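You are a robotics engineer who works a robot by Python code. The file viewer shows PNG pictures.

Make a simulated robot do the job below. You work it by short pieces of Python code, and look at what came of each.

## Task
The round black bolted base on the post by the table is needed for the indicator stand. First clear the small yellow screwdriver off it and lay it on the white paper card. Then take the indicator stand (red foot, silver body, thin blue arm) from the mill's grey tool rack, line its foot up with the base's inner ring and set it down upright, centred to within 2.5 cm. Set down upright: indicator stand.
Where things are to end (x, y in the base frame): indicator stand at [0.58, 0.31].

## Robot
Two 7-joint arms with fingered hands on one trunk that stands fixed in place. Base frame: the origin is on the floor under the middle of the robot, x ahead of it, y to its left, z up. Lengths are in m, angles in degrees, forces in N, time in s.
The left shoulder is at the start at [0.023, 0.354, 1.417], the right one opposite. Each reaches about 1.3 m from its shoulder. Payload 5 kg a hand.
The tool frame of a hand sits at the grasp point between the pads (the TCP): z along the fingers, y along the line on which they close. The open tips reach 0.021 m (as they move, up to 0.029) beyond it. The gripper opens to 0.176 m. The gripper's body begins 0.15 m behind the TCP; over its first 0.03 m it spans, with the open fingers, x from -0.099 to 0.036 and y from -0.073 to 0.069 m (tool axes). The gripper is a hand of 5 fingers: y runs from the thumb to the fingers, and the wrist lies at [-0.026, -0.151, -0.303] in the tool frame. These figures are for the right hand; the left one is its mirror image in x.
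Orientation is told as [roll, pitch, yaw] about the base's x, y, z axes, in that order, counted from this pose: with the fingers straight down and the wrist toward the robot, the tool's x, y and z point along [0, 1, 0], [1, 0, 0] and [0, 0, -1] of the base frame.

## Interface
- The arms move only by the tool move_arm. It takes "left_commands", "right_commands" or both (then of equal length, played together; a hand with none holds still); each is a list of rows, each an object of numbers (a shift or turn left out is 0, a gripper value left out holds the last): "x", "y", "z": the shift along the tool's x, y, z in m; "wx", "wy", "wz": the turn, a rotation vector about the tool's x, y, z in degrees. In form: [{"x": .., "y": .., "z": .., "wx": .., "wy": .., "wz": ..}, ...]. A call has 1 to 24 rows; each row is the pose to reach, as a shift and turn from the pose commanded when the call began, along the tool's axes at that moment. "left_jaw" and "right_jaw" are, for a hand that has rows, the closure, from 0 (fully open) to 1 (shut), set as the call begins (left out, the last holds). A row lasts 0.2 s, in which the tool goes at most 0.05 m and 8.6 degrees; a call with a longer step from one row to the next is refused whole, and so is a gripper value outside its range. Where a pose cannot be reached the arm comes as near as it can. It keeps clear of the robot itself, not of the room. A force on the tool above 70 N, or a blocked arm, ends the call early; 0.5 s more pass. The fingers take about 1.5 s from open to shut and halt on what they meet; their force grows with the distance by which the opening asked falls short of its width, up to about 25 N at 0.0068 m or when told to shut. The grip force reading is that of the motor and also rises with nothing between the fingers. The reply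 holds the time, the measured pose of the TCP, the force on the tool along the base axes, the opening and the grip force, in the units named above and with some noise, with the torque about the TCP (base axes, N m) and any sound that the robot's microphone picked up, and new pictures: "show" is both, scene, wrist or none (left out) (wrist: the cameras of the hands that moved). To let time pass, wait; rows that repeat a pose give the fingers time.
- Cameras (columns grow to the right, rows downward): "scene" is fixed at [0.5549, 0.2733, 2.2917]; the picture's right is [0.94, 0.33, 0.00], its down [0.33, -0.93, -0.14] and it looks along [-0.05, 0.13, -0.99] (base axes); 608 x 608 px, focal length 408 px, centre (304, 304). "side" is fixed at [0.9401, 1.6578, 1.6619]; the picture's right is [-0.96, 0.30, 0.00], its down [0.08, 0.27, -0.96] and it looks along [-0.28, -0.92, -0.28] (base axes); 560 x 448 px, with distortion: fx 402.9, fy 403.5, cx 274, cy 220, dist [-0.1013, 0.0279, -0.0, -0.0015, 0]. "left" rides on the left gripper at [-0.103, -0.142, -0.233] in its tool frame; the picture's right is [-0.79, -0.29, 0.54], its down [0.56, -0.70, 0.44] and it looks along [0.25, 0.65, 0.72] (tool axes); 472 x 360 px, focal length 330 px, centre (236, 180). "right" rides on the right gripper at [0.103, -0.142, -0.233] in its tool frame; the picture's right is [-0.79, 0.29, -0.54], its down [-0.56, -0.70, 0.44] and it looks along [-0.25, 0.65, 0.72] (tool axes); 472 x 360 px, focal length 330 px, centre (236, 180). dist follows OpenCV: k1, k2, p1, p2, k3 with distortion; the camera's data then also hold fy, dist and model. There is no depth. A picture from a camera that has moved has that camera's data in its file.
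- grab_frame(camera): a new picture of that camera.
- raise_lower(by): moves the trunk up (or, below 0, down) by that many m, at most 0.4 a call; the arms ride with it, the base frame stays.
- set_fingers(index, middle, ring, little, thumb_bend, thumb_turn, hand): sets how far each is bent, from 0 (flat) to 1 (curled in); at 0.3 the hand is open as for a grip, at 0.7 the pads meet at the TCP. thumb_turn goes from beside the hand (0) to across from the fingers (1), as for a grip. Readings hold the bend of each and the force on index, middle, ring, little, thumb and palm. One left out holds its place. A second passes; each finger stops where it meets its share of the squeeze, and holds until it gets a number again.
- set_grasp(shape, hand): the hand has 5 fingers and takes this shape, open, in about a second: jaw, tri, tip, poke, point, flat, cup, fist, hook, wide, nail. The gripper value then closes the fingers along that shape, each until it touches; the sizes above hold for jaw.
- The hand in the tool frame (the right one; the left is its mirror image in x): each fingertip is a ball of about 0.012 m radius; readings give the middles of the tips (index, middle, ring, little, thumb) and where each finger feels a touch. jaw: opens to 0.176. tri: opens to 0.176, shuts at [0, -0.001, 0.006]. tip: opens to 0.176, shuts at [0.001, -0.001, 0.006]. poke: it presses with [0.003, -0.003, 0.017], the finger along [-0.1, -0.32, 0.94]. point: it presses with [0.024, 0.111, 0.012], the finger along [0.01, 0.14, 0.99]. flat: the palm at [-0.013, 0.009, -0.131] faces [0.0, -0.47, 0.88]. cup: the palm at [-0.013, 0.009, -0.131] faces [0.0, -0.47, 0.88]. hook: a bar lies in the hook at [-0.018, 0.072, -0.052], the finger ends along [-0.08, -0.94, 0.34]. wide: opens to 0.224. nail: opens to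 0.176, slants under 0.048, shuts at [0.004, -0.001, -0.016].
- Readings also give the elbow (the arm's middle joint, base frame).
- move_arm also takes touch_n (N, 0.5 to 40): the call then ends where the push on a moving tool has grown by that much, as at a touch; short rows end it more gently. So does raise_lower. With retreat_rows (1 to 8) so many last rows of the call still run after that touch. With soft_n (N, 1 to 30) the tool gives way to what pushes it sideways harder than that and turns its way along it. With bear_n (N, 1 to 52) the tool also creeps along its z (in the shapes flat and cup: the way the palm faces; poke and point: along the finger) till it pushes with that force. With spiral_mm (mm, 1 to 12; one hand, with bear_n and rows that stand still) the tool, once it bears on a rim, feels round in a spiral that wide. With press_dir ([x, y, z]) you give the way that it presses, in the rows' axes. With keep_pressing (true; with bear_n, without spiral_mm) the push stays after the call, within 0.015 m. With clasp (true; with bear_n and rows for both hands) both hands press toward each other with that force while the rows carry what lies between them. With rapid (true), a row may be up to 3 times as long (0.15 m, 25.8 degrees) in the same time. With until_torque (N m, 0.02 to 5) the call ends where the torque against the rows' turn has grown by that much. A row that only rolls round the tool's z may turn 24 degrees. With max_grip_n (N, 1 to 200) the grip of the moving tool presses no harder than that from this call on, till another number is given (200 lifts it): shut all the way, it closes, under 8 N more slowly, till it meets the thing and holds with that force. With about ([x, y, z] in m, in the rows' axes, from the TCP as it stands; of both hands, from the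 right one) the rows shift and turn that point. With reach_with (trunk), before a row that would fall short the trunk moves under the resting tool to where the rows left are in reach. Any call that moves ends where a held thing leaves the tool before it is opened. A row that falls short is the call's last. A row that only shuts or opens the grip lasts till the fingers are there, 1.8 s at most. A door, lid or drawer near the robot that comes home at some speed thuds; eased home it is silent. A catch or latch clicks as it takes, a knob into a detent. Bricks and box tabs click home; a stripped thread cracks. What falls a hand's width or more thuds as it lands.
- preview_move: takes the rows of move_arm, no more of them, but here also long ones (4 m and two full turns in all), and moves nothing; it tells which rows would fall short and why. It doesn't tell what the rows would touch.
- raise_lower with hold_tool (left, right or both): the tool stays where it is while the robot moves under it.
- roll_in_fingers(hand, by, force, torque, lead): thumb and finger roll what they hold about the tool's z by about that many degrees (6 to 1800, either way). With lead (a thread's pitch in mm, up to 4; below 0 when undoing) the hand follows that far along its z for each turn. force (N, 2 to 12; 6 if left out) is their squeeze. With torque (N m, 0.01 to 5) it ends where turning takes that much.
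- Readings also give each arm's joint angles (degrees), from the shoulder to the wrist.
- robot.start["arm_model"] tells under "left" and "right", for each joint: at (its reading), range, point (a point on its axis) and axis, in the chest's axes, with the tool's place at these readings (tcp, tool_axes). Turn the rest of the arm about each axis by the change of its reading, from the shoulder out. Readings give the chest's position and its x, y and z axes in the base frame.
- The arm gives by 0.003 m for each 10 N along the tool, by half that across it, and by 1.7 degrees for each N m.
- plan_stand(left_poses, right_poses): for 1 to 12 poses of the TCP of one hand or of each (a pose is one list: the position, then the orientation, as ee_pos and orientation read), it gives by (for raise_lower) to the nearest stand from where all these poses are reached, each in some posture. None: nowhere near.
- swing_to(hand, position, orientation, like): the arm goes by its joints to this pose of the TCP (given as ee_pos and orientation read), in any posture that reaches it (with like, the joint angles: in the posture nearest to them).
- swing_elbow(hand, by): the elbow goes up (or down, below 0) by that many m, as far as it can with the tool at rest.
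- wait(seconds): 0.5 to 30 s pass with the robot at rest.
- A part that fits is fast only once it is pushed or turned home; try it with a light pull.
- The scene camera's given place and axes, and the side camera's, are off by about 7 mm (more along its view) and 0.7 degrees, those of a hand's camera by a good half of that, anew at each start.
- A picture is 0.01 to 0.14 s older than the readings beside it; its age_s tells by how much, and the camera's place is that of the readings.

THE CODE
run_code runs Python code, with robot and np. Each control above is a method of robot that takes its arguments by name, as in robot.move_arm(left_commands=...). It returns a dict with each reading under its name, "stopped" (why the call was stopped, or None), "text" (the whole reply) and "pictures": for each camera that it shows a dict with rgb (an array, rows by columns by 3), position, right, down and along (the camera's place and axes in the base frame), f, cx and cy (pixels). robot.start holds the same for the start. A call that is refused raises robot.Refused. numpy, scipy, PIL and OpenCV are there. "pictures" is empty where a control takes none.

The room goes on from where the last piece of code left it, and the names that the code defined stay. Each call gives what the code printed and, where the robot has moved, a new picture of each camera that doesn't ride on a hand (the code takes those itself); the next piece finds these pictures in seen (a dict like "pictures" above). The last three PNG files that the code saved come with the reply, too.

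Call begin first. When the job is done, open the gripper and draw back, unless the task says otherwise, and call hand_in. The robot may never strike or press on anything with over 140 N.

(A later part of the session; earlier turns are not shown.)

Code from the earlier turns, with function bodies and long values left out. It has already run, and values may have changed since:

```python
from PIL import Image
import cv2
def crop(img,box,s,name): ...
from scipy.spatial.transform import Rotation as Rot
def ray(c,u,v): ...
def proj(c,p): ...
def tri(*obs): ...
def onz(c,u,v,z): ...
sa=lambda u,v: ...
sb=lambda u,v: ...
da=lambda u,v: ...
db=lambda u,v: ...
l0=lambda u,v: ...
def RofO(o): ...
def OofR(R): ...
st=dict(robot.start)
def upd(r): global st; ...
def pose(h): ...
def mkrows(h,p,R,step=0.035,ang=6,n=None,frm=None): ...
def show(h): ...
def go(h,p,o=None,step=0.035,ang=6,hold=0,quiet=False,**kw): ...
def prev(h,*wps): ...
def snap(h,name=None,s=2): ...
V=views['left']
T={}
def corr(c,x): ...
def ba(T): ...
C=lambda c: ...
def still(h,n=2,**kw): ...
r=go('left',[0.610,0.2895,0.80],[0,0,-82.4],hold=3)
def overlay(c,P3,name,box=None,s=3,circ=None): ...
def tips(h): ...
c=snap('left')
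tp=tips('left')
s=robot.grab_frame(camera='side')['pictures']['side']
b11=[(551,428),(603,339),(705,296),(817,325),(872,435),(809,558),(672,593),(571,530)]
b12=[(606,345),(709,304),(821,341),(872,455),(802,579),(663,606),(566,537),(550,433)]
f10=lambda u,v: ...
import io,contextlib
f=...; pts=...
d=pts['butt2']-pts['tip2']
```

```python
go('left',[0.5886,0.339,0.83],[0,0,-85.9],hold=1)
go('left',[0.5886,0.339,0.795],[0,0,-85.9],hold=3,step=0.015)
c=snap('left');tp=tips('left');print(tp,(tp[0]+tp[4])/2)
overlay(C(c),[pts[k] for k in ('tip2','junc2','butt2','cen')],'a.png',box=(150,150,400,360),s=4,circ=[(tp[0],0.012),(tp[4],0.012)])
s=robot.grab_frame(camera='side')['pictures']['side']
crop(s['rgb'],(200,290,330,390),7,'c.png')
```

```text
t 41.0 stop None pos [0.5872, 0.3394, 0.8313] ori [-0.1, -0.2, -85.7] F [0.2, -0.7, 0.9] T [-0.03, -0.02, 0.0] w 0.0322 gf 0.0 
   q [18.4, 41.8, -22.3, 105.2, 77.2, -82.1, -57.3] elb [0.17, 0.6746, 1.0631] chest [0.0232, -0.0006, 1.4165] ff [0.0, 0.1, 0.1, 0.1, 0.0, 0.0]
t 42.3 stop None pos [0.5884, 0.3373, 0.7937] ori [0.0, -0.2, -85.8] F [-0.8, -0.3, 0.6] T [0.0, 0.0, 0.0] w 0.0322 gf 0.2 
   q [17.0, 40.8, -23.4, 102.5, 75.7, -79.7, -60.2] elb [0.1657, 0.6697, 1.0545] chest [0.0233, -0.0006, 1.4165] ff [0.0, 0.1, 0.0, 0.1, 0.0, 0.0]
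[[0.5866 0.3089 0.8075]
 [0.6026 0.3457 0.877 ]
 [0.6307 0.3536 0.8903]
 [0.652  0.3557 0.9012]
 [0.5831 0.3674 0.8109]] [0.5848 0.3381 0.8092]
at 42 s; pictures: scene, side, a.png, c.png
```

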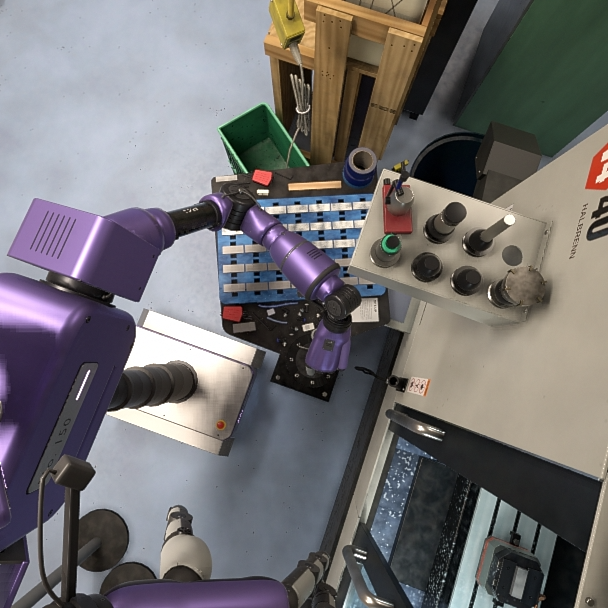

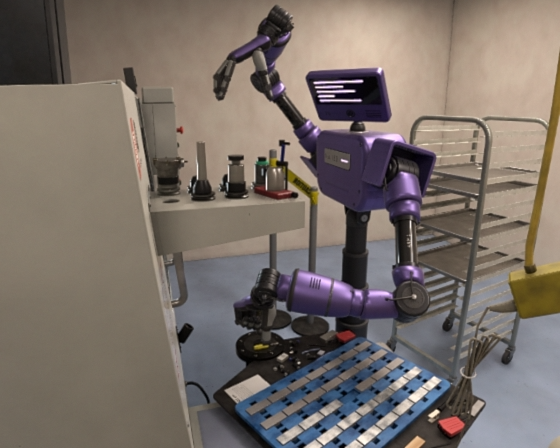

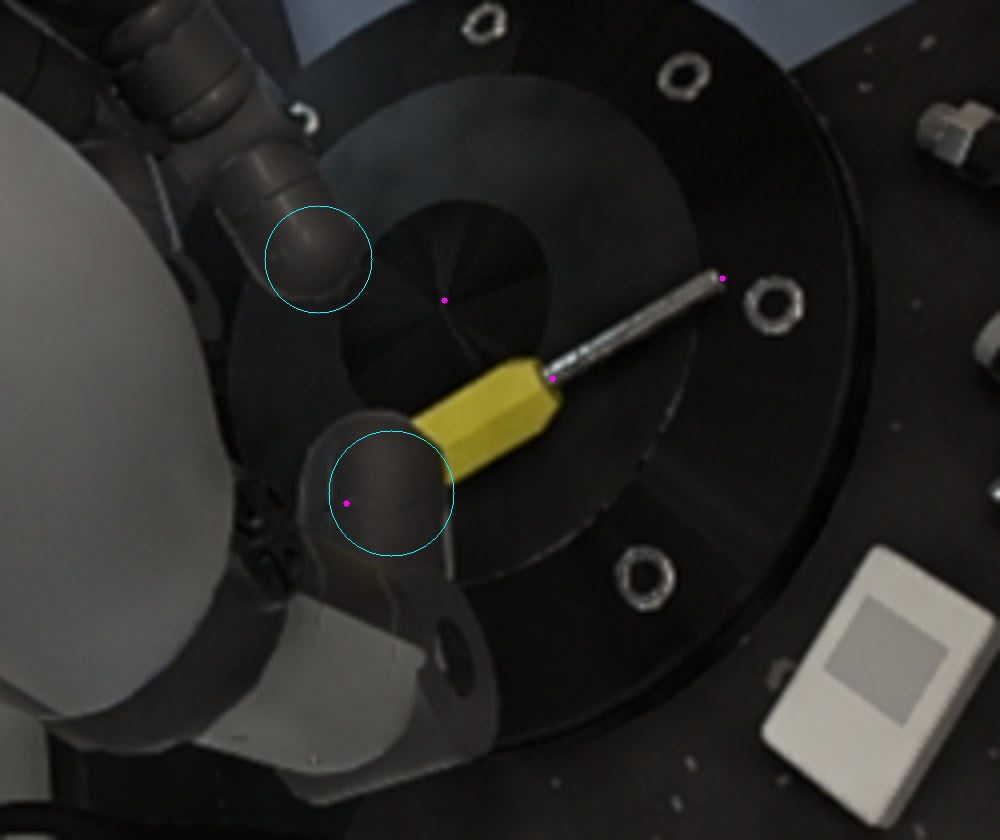

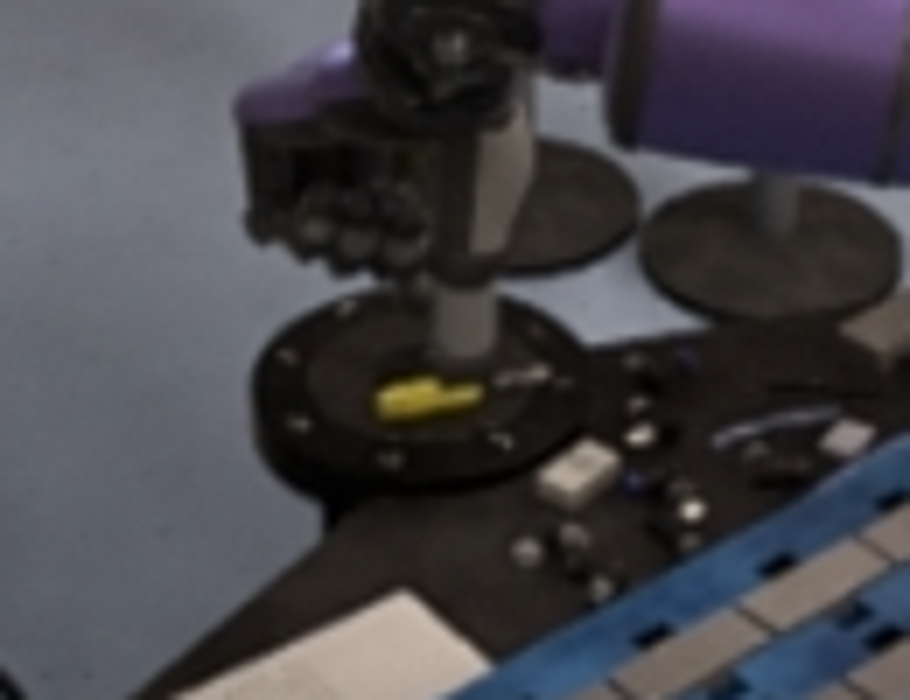

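```python
r=go('left',[0.5886,0.339,0.748],[0,0,-85.9],step=0.004,touch_n=2.5);print(r['text'][:600])
c=snap('left');tp=tips('left');print(tp,(tp[0]+tp[4])/2)
overlay(C(c),[pts[k] for k in ('tip2','junc2','butt2','cen')],'a.png',box=(150,150,400,360),s=4,circ=[(tp[0],0.012),(tp[4],0.012)])
```

```text
t 45.5 stop stopped in row 12 (left hand): the force on the tool changed by as much as was asked; the commanded pose now lies on the row's line, as far along as the tool got pos [0.5886, 0.3397, 0.7522] ori [0.0, -0.2, -85.8] F [0.1, 0.1, -0.2] T [-0.02, 0.0, -0.03] w 0.0319 gf 0.0 
   q [15.7, 39.3, -24.0, 98.8, 74.4, -77.6, -63.9] elb [0.1564, 0.6595, 1.045] chest [0.0233, -0.0007, 1.4167] ff [0.0, 0.1, 0.0, 0.1, 0.0, 0.0]
time: 45.5
left_ee_pos: [0.5886, 0.3397, 0.7522]
left_orientation: [0.0, -0.2, -85.8]
left_contact_force: [0.1, 0.1, -0.2]
left_wrist_torque: [-0.02, 0.0, -0.03]
left_gripper_width: 0.0319
left_grasp_force: 0.0
left_shape: nail
left_bend: [0.71, 0.93, 0.95, 0.96, 0.36, 1.0]
left_finger forces: [0.0, 0.1, 0.0, 0.1, 0.0, 0.0]
left_fingertips: [[-0.0039, 0.0282, -0.0137], [0.0148, -0.007, -0.0833], [0.0434, -0.0128, -0.0966], [0.0648, -0.0133, -0.1075], [-0.0031, -0.0303, -0.0173]]
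left_joint angles: [15.7, 39.3, -24.0, 98.8, 74.4, -77.6, -63.9]
left_elbow: [0.1564, 0.6595, 1.045]
right_ee_pos: [
[[0.5868 0.3113 0.766 ]
 [0.6028 0.3481 0.8355]
 [0.6309 0.356  0.8488]
 [0.6522 0.3581 0.8597]
 [0.5833 0.3698 0.7694]] [0.585  0.3405 0.7677]
at 45 s; pictures: scene, side, a.png
```

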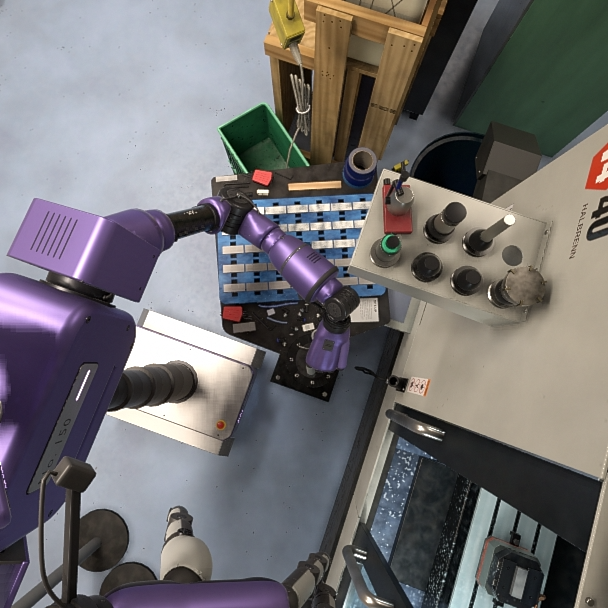

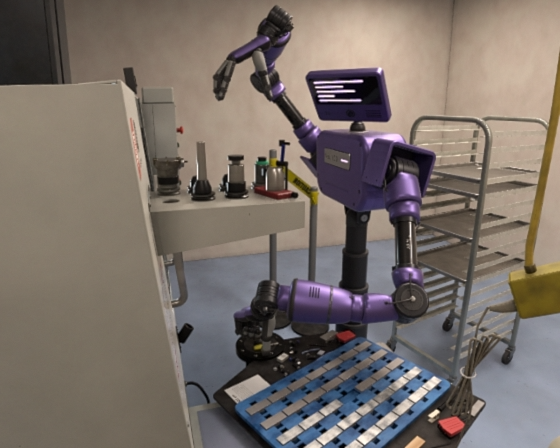

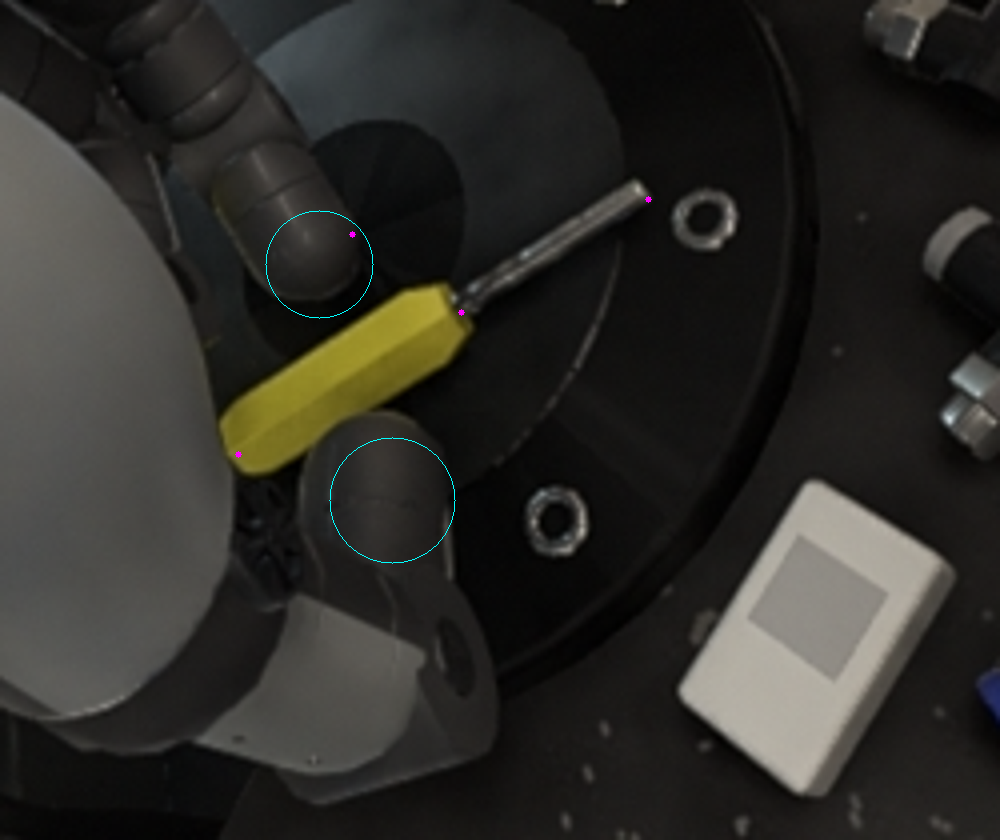

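```python
r=still('left',8,left_jaw=1.0,max_grip_n=6,bear_n=2)
print(r['left_fingertips'])
c=snap('left');crop(c['rgb'],(150,150,400,360),4,'a.png')
```

```text
t 48.6 stop None pos [0.5894, 0.3391, 0.751] ori [0.0, -0.2, -85.8] F [0.0, -1.3, 2.5] T [0.01, 0.04, -0.01] w 0.0092 gf 5.6 
   q [15.7, 39.3, -24.0, 98.7, 74.4, -77.6, -64.0] elb [0.1601, 0.6564, 1.0426] chest [0.0234, -0.0007, 1.4167] ff [7.2, 0.0, 0.1, 0.0, 6.2, 0.0]
[[-0.0053, 0.0152, -0.0138], [0.0147, -0.0031, -0.1031], [0.045, -0.0075, -0.1147], [0.0657, -0.0085, -0.1227], [-0.0035, -0.0237, -0.0166]]
at 49 s; pictures: scene, side, a.png
```

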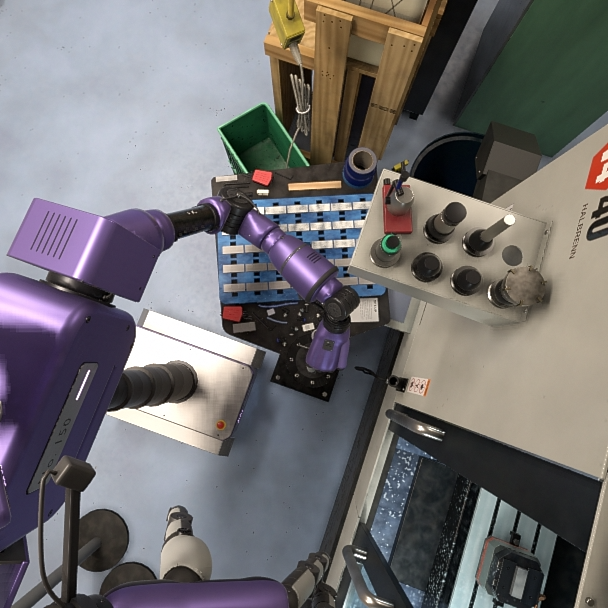

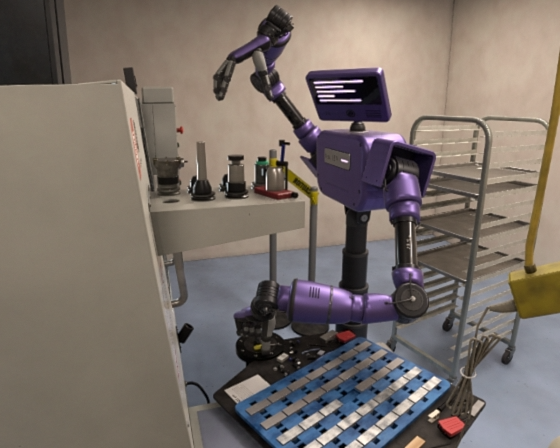

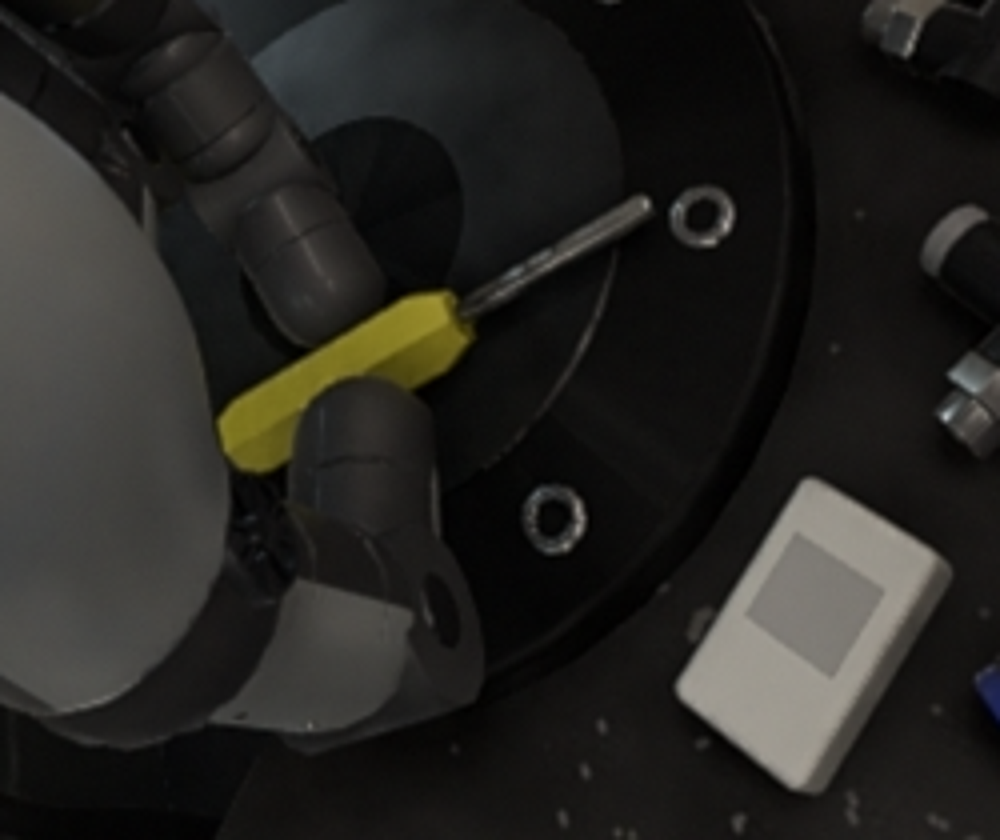

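```python
p,R=pose('left')
r=go('left',p+[0,0,0.02],step=0.005,hold=3);print(r['left_fingertips'])
c=snap('left');crop(c['rgb'],(150,150,400,360),4,'a.png')
s=robot.grab_frame(camera='side')['pictures']['side']
crop(s['rgb'],(200,290,330,390),7,'c.png')
```

```text
t 50.3 stop None pos [0.5887, 0.3395, 0.7713] ori [0.0, -0.2, -85.8] F [-0.2, 0.2, -0.8] T [0.0, -0.01, 0.0] w 0.0091 gf 6.1 
   q [16.2, 40.0, -23.6, 100.5, 75.0, -78.7, -62.3] elb [0.1625, 0.6622, 1.0492] chest [0.0235, -0.0006, 1.4167] ff [5.9, 0.1, 0.0, 0.0, 5.9, 0.1]
[[-0.0053, 0.0152, -0.0138], [0.0147, -0.0031, -0.1031], [0.045, -0.0075, -0.1147], [0.0657, -0.0085, -0.1227], [-0.0035, -0.0237, -0.0166]]
at 50 s; pictures: scene, side, a.png, c.png
```

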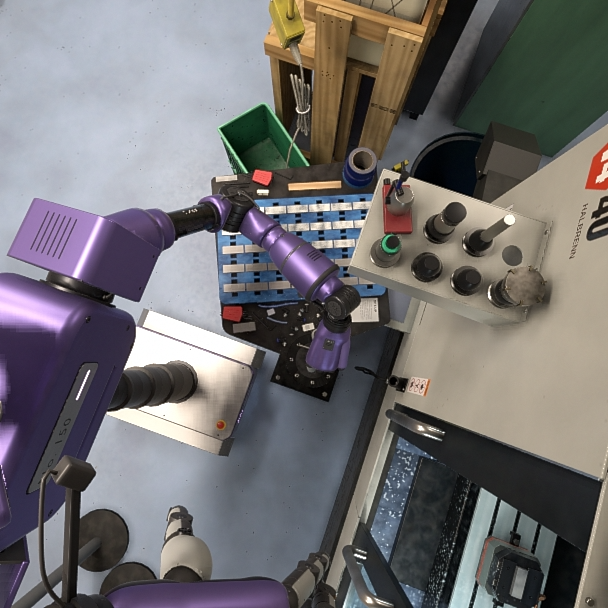

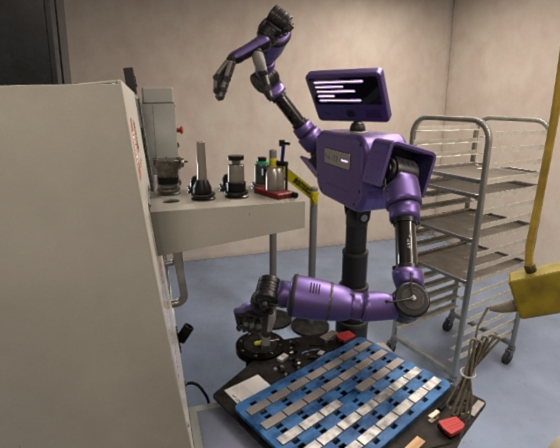

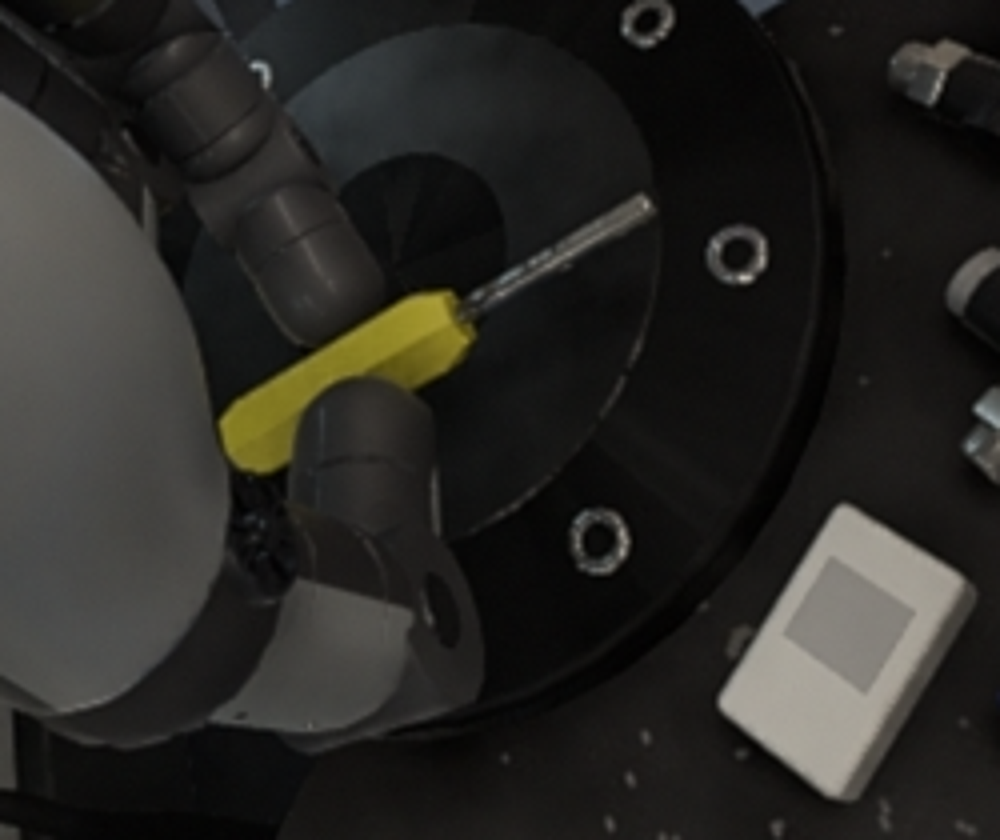

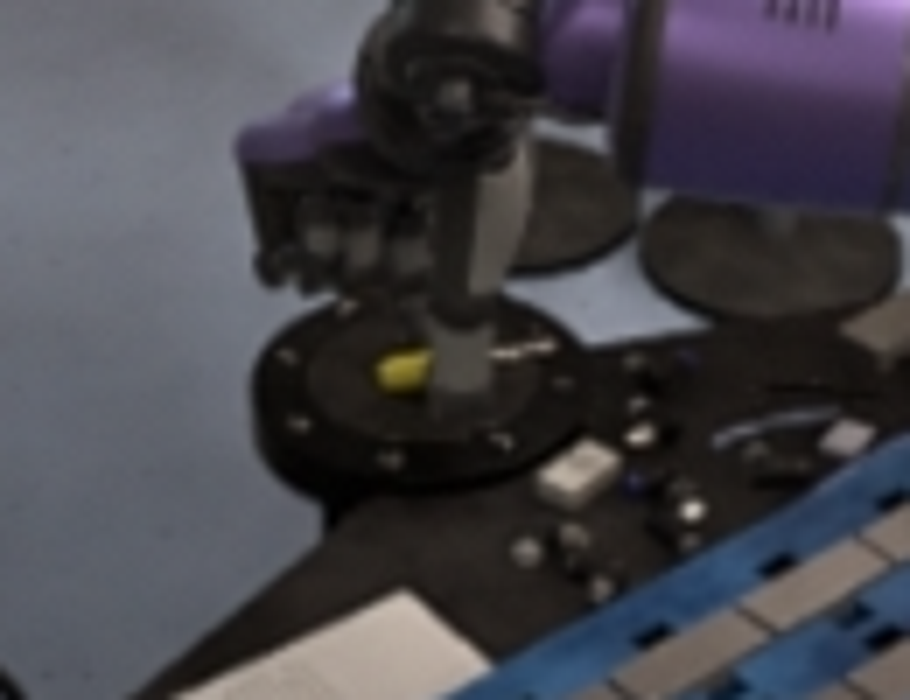

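```python
print('tray hole',tri(sa(720,40),da(320,560)),'card ref',tri(sa(773,248),da(146,482)))
go('left',[0.59,0.34,0.81],[0,0,-85.9],step=0.012)
go('left',[0.709,0.540,0.80],[0,0,-68.7],step=0.02,hold=2)
c=snap('left');tp=tips('left')
overlay(C(c),[pts['c1'],pts['c2'],np.array([0.688,0.545,0.746])],'a.png',box=(150,100,472,360),s=3)
s=robot.grab_frame(camera='side')['pictures']['side']
crop(s['rgb'],(190,320,320,430),7,'c.png')
```

```text
tray hole (array([0.6964, 0.6308, 0.7384]), array([0.0043, 0.0043])) card ref (array([0.7714, 0.5171, 0.7181]), array([0.0054, 0.0054]))
t 51.6 stop None pos [0.5898, 0.3403, 0.8101] ori [0.0, 0.5, -85.9] F [0.4, -0.3, -0.4] T [-0.03, 0.01, 0.04] w 0.0091 gf 6.2 
   q [17.9, 41.2, -23.1, 103.5, 75.9, -81.1, -58.9] elb [0.169, 0.6696, 1.0618] chest [0.0234, -0.0006, 1.4167] ff [5.9, 0.0, 0.0, 0.0, 6.0, 0.0]
t 54.9 stop None pos [0.7095, 0.5378, 0.7995] ori [0.2, -0.1, -69.0] F [0.2, 0.5, 0.1] T [-0.01, -0.05, 0.0] w 0.0096 gf 6.3 
   q [24.2, 44.3, -16.0, 79.8, 80.4, -78.4, -67.2] elb [0.2033, 0.6922, 1.0965] chest [0.0236, -0.0006, 1.4167] ff [6.0, 0.0, 0.0, 0.0, 5.8, 0.1]
at 55 s; pictures: scene, side, a.png, c.png
```

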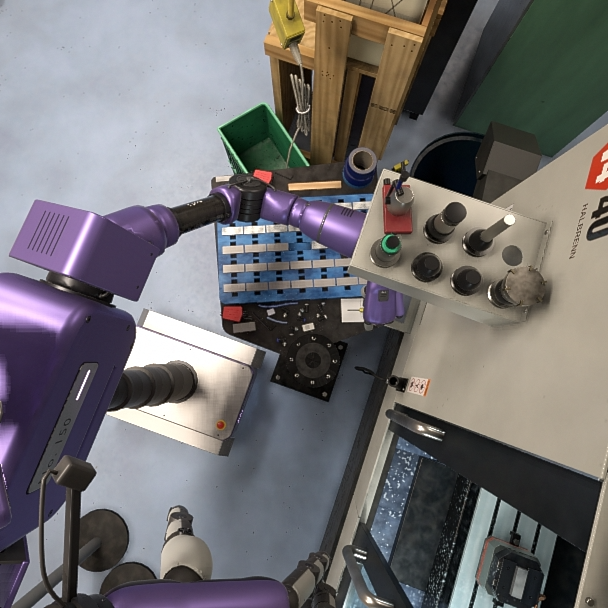

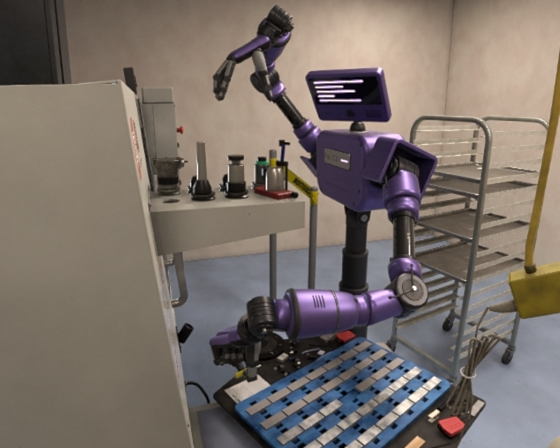

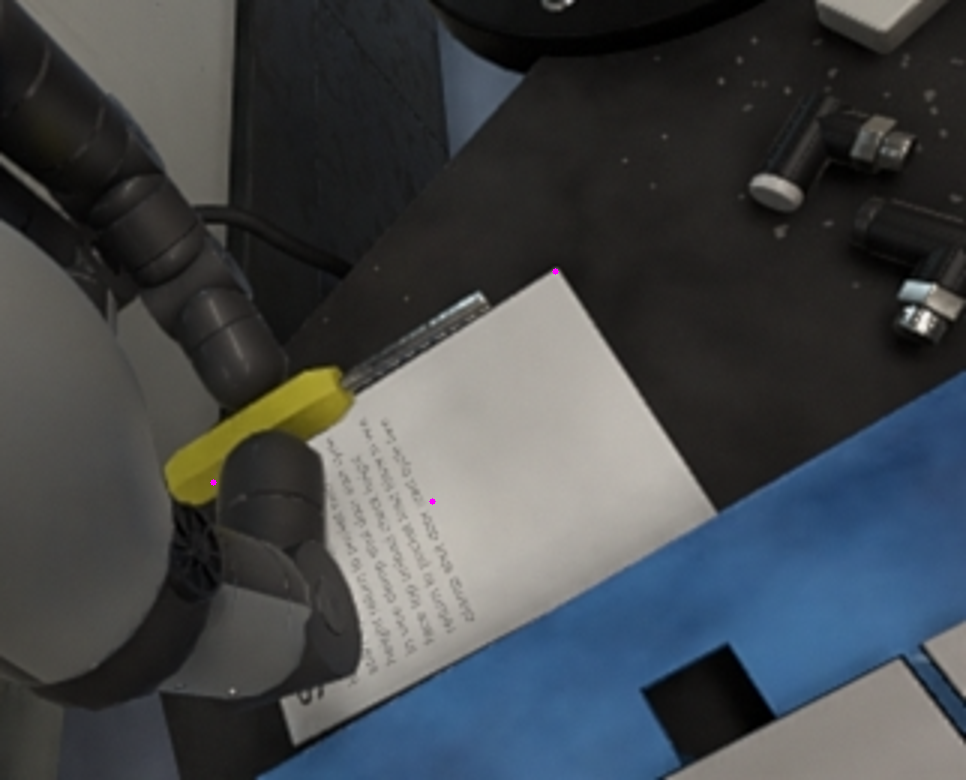

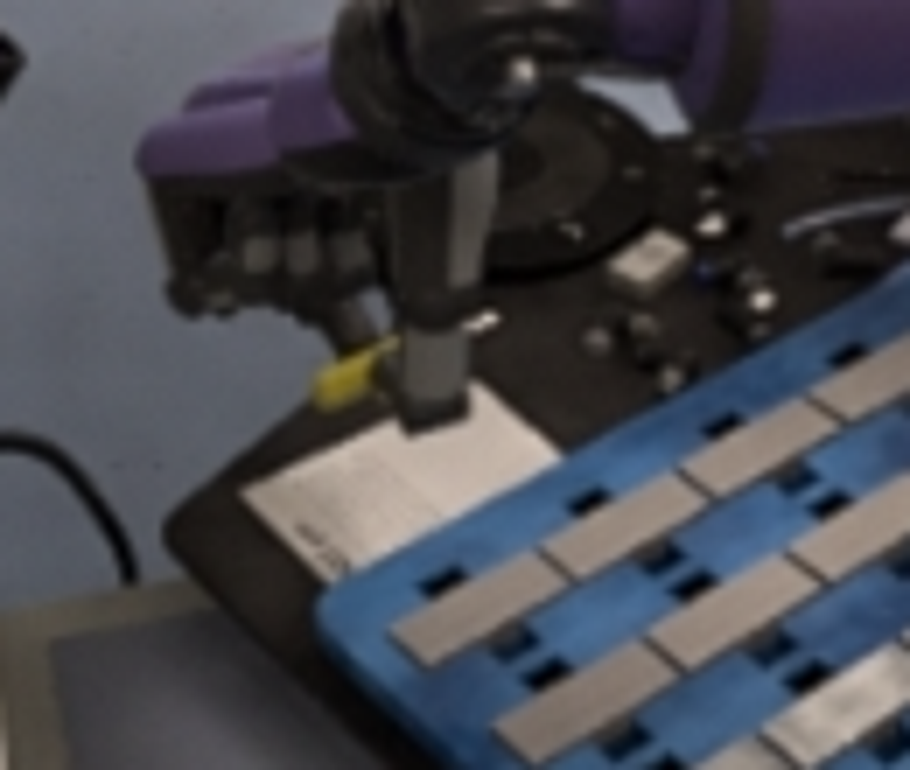

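```python
def intool(c,u,v,axis,val,h='left'):
    p,R=pose(h);o,d=ray(C(c),u,v);o=R.T@(o-p);d=R.T@d;return o+d*(val-o[axis])/d[axis]
g=lambda u,v:(150+u/3,100+v/3)
print('joint',intool(c,*g(335,622),0,-0.016),'corner',intool(c,*g(357,676),0,-0.016),intool(c,*g(360,640),0,-0.016))
for z in (0.745,0.765):
    print(z,[ (pose('left')[1].T@(onz(C(c),*g(u,v),z)-pose('left')[0])) for u,v in [(718,512),(262,776),(556,268),(296,745)]])
r=go('left',[0.709,0.538,0.772],[0,0,-68.7],step=0.005,touch_n=2)
c=snap('left');crop(c['rgb'],(150,100,472,360),3,'a.png')
s=robot.grab_frame(camera='side')['pictures']['side']
crop(s['rgb'],(190,320,320,430),7,'c.png')
```

```text
joint [-0.016  -0.0687 -0.0425] corner [-0.016  -0.0797 -0.0413] [-0.016  -0.0712 -0.0336]
0.745 [array([-0.0876, -0.057 ,  0.0541]), array([ 0.0674, -0.0614,  0.0546]), array([-0.0878,  0.0319,  0.0542]), array([ 0.0532, -0.0582,  0.0546])]
0.765 [array([-0.0885, -0.0628,  0.0341]), array([ 0.0556, -0.0669,  0.0346]), array([-0.0887,  0.0198,  0.0342]), array([ 0.0424, -0.0639,  0.0345])]
t 57.1 stop None pos [0.7084, 0.5403, 0.7717] ori [0.0, 0.0, -68.6] F [-1.0, 0.5, -0.3] T [0.01, -0.02, 0.02] w 0.0096 gf 5.5 
   q [23.7, 43.2, -16.5, 77.5, 79.9, -77.0, -69.0] elb [0.2013, 0.6862, 1.0887] chest [0.0236, -0.0005, 1.4167] ff [5.9, 0.0, 0.1, 0.1, 5.9, 0.1]
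at 57 s; pictures: scene, side, a.png, c.png
```

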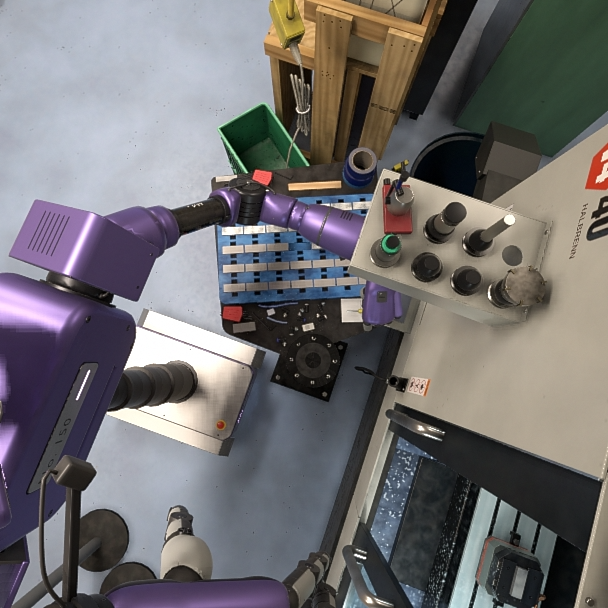

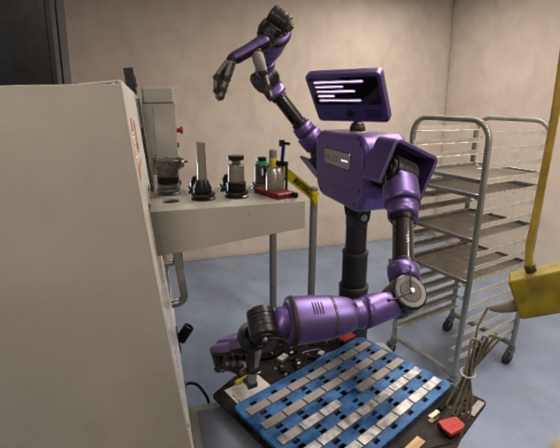

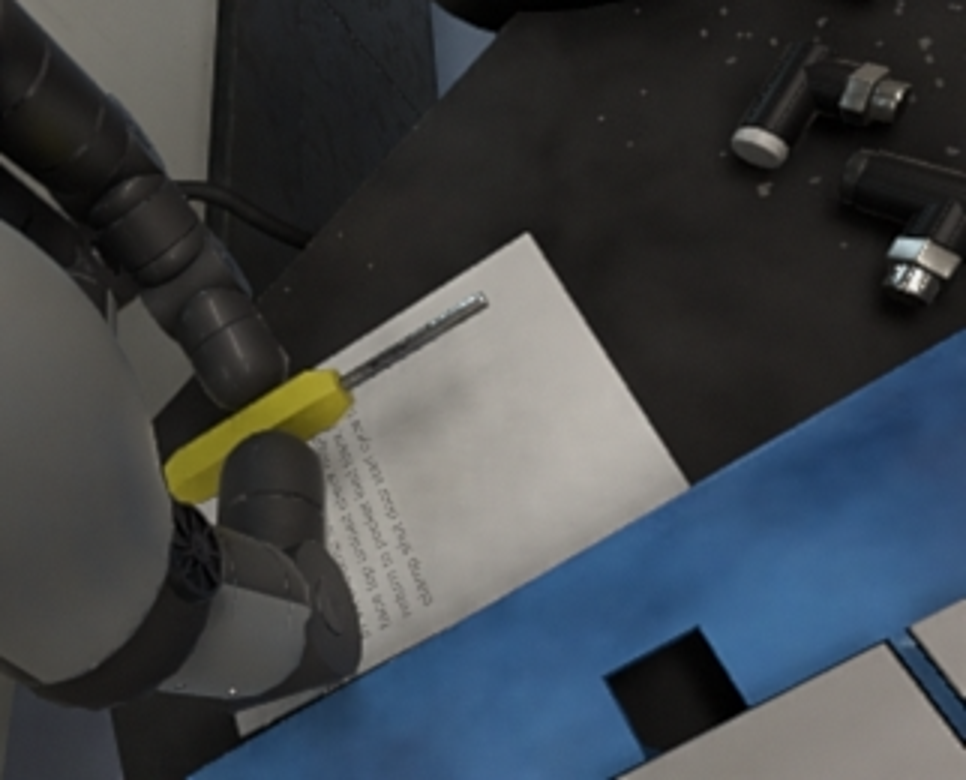

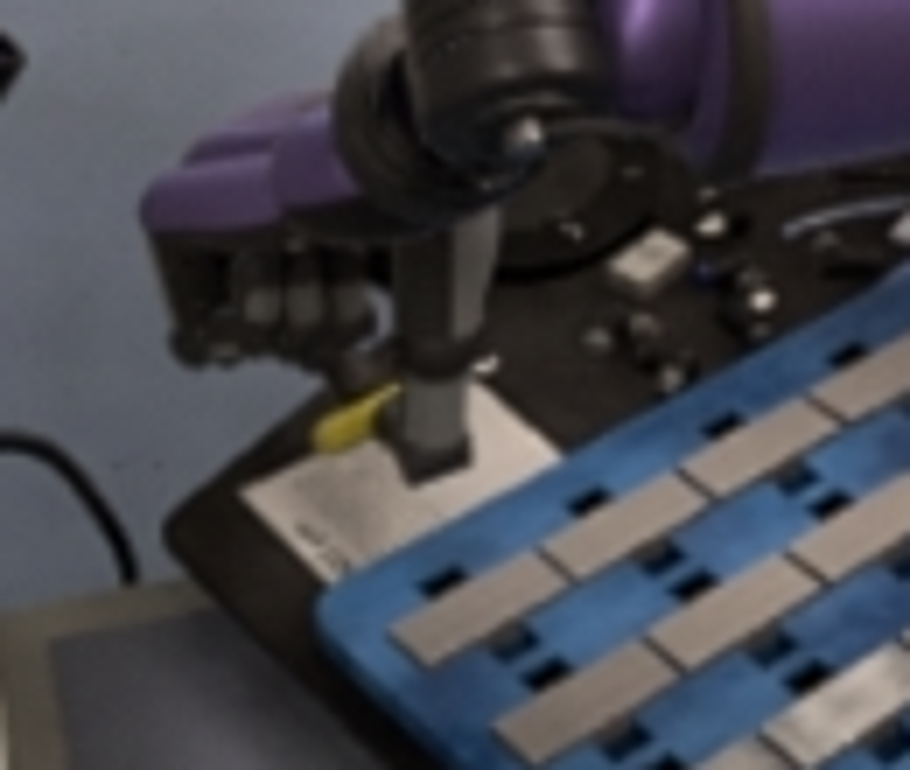

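```python
r=go('left',[0.7095,0.537,0.730],[0,0,-68.7],step=0.003,touch_n=1.8);print([l for l in r['text'].splitlines() if 'left' in l and ('touch' in l or 'feel' in l)])
c=snap('left');crop(c['rgb'],(150,100,472,360),3,'a.png')
s=robot.grab_frame(camera='side')['pictures']['side']
crop(s['rgb'],(190,320,320,430),7,'c.png')
```

```text
t 59.8 stop stopped in row 11 (left hand): the force on the tool changed by as much as was asked; the commanded pose now lies on the row's line, as far along as the tool got pos [0.7087, 0.5365, 0.7466] ori [0.0, 0.0, -68.6] F [-0.1, -0.5, -0.1] T [-0.04, 0.0, -0.02] w 0.0096 gf 6.3 
   q [23.5, 41.9, -17.0, 75.1, 79.2, -75.7, -70.9] elb [0.2024, 0.6834, 1.0798] chest [0.0235, -0.0006, 1.4167] ff [5.9, 0.1, 0.0, 0.0, 5.9, 0.0]
['left_touch: [[-0.0053, 0.0048, -0.014], -, -, -, [-0.0051, -0.0118, -0.0174]]']
at 60 s; pictures: scene, side, a.png, c.png
```

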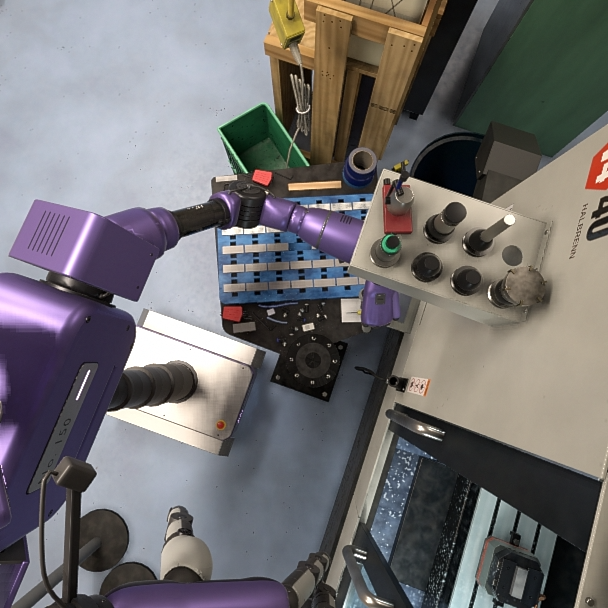

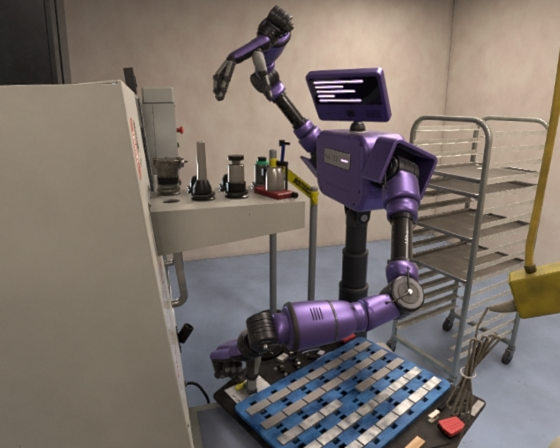

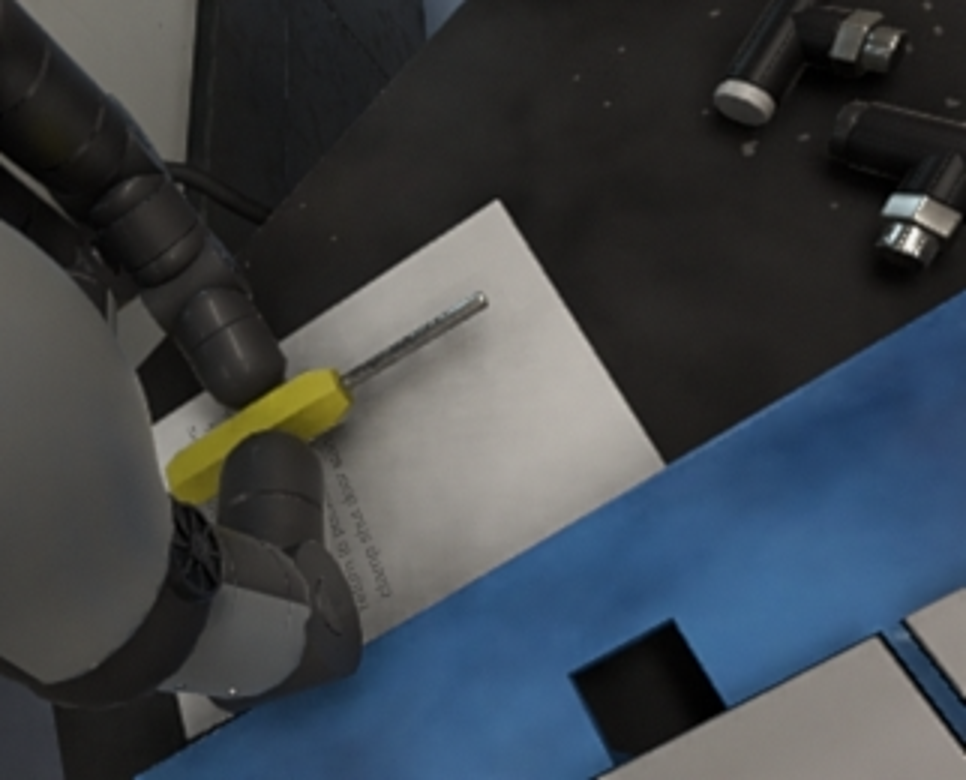

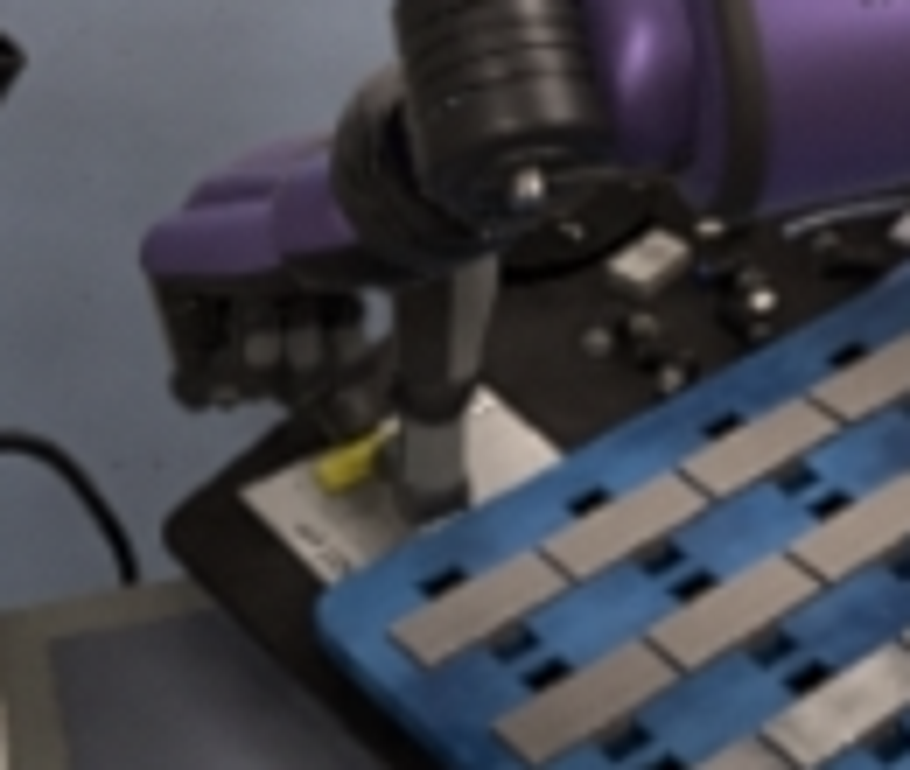

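```python
r=still('left',6,bear_n=2.5);print([l for l in r['text'].splitlines() if 'left' in l and ('touch' in l or 'mean' in l)])
n=len(V);print(n)
print(tri((C(V[n-1]),*g(498,199)),(C(V[n-2]),*g(528,232)),(C(V[n-3]),*g(556,268)),(C(V[8]),747/2,528/2),(C(V[9]),776/2,459/2),(C(V[4]),520/2,561/2)))
```

```text
t 61.4 stop None pos [0.7115, 0.5377, 0.7456] ori [0.0, 0.2, -68.6] F [-0.4, -2.2, 2.2] T [0.22, 0.07, 0.0] w 0.0096 gf 5.8 
   q [23.7, 41.8, -17.2, 75.0, 79.0, -75.7, -70.9] elb [0.2028, 0.679, 1.0838] chest [0.0234, -0.0008, 1.4167] ff [6.3, 0.0, 0.0, 0.1, 9.6, 0.0]
['left_mean force: [0.2, -0.93, 1.62]', 'left_touch: [[-0.0047, 0.0056, -0.0146], -, -, -, [-0.0041, -0.0099, -0.017]]']
20
(array([0.6385, 0.4781, 0.7478]), array([0.001 , 0.0002, 0.    , 0.0009, 0.0007, 0.0008]))
at 61 s; pictures: scene, side
```

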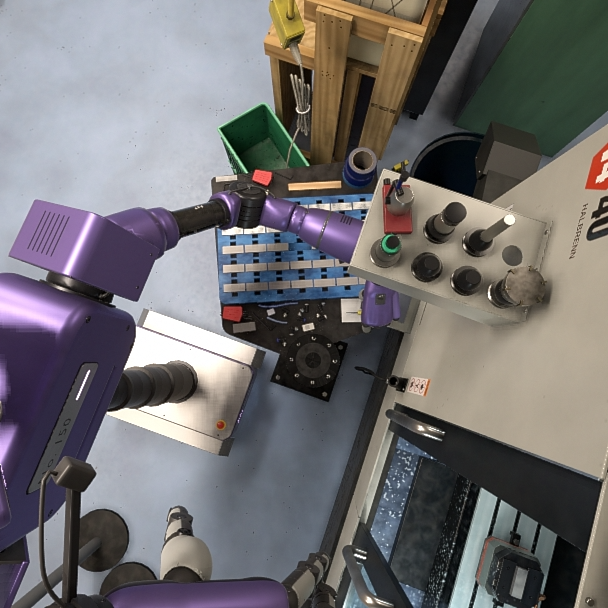

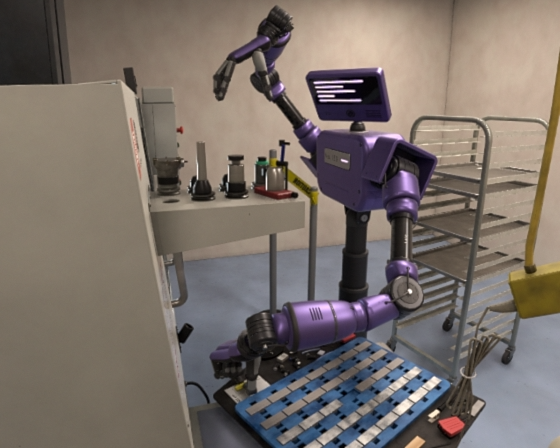

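```python
p,R=pose('left')
go('left',p+[0,0,0.007],step=0.004)
R1=RofO([0,0,-68.7])@Rot.from_euler('x',7,degrees=True).as_matrix()
pt=np.array([0.7095,0.537,0.755])+RofO([0,0,-68.7])@np.array([0,0.002,0])
go('left',pt,R1,step=0.004,ang=2,hold=1)
r=go('left',pt-[0,0,0.02],R1,step=0.002,touch_n=1.8)
r=still('left',6,bear_n=2);print([l for l in r['text'].splitlines() if 'left' in l and ('touch' in l or 'mean' in l)]);print(tips('left')[[0,4]])
c=snap('left');crop(c['rgb'],(150,100,472,360),3,'a.png')
s=robot.grab_frame(camera='side')['pictures']['side']
crop(s['rgb'],(190,320,320,430),7,'c.png')
```

```text
t 62.1 stop None pos [0.71, 0.5384, 0.7512] ori [0.0, 0.0, -68.6] F [-0.2, 0.8, 0.0] T [0.04, -0.01, 0.01] w 0.0096 gf 5.7 
   q [23.6, 42.1, -16.9, 75.5, 79.3, -75.9, -70.7] elb [0.2023, 0.6828, 1.081] chest [0.0234, -0.0007, 1.4167] ff [6.1, 0.0, 0.0, 0.1, 6.0, 0.1]
t 63.4 stop None pos [0.7102, 0.5336, 0.7547] ori [-0.3, 7.2, -68.8] F [0.2, -0.2, 0.2] T [0.0, -0.01, 0.0] w 0.0096 gf 6.2 
   q [26.5, 42.1, -21.4, 77.9, 72.8, -77.9, -64.1] elb [0.2187, 0.682, 1.0946] chest [0.0235, -0.0005, 1.4167] ff [6.1, 0.1, 0.0, 0.1, 5.9, 0.0]
t 65.8 stop stopped in row 10 (left hand): the force on the tool changed by as much as was asked; the commanded pose now lies on the row's line, as far along as the tool got pos [0.7108, 0.5347, 0.7413] ori [0.2, 7.1, -68.8] F [0.0, -0.5, -1.3] T [-0.04, 0.02, 0.02] w 0.0099 gf 6.3 
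   q [25.9, 41.7, -21.4, 77.0, 72.5, -76.7, -65.3] elb [0.2163, 0.6741, 1.0854] chest [0.0235, -0.0007, 1.4167] ff [5.8, 0.0, 0.0, 0.0, 5.9, 0.0]
t 67.2 stop None pos [0.7103, 0.5371, 0.7406] ori [0.1, 7.0, -68.8] F [0.0, -0.3, 2.0] T [-0.01, -0.01, -0.03] w 0.01 gf 6.4 
   q [26.0, 41.7, -21.4, 76.7, 72.6, -76.8, -65.5] elb [0.2165, 0.6742, 1.088] chest [0.0235, -0.0006, 1.4167] ff [8.2, 0.0, 0.0, 0.1, 6.1, 0.0]
['left_mean force: [0.27, 0.17, 1.24]', 'left_touch: [[-0.0057, 0.0057, -0.0111], -, -, -, [-0.0033, -0.0114, -0.017]]']
[[0.7111 0.5203 0.7529]
 [0.6995 0.5548 0.7598]]
at 67 s; pictures: scene, side, a.png, c.png
```

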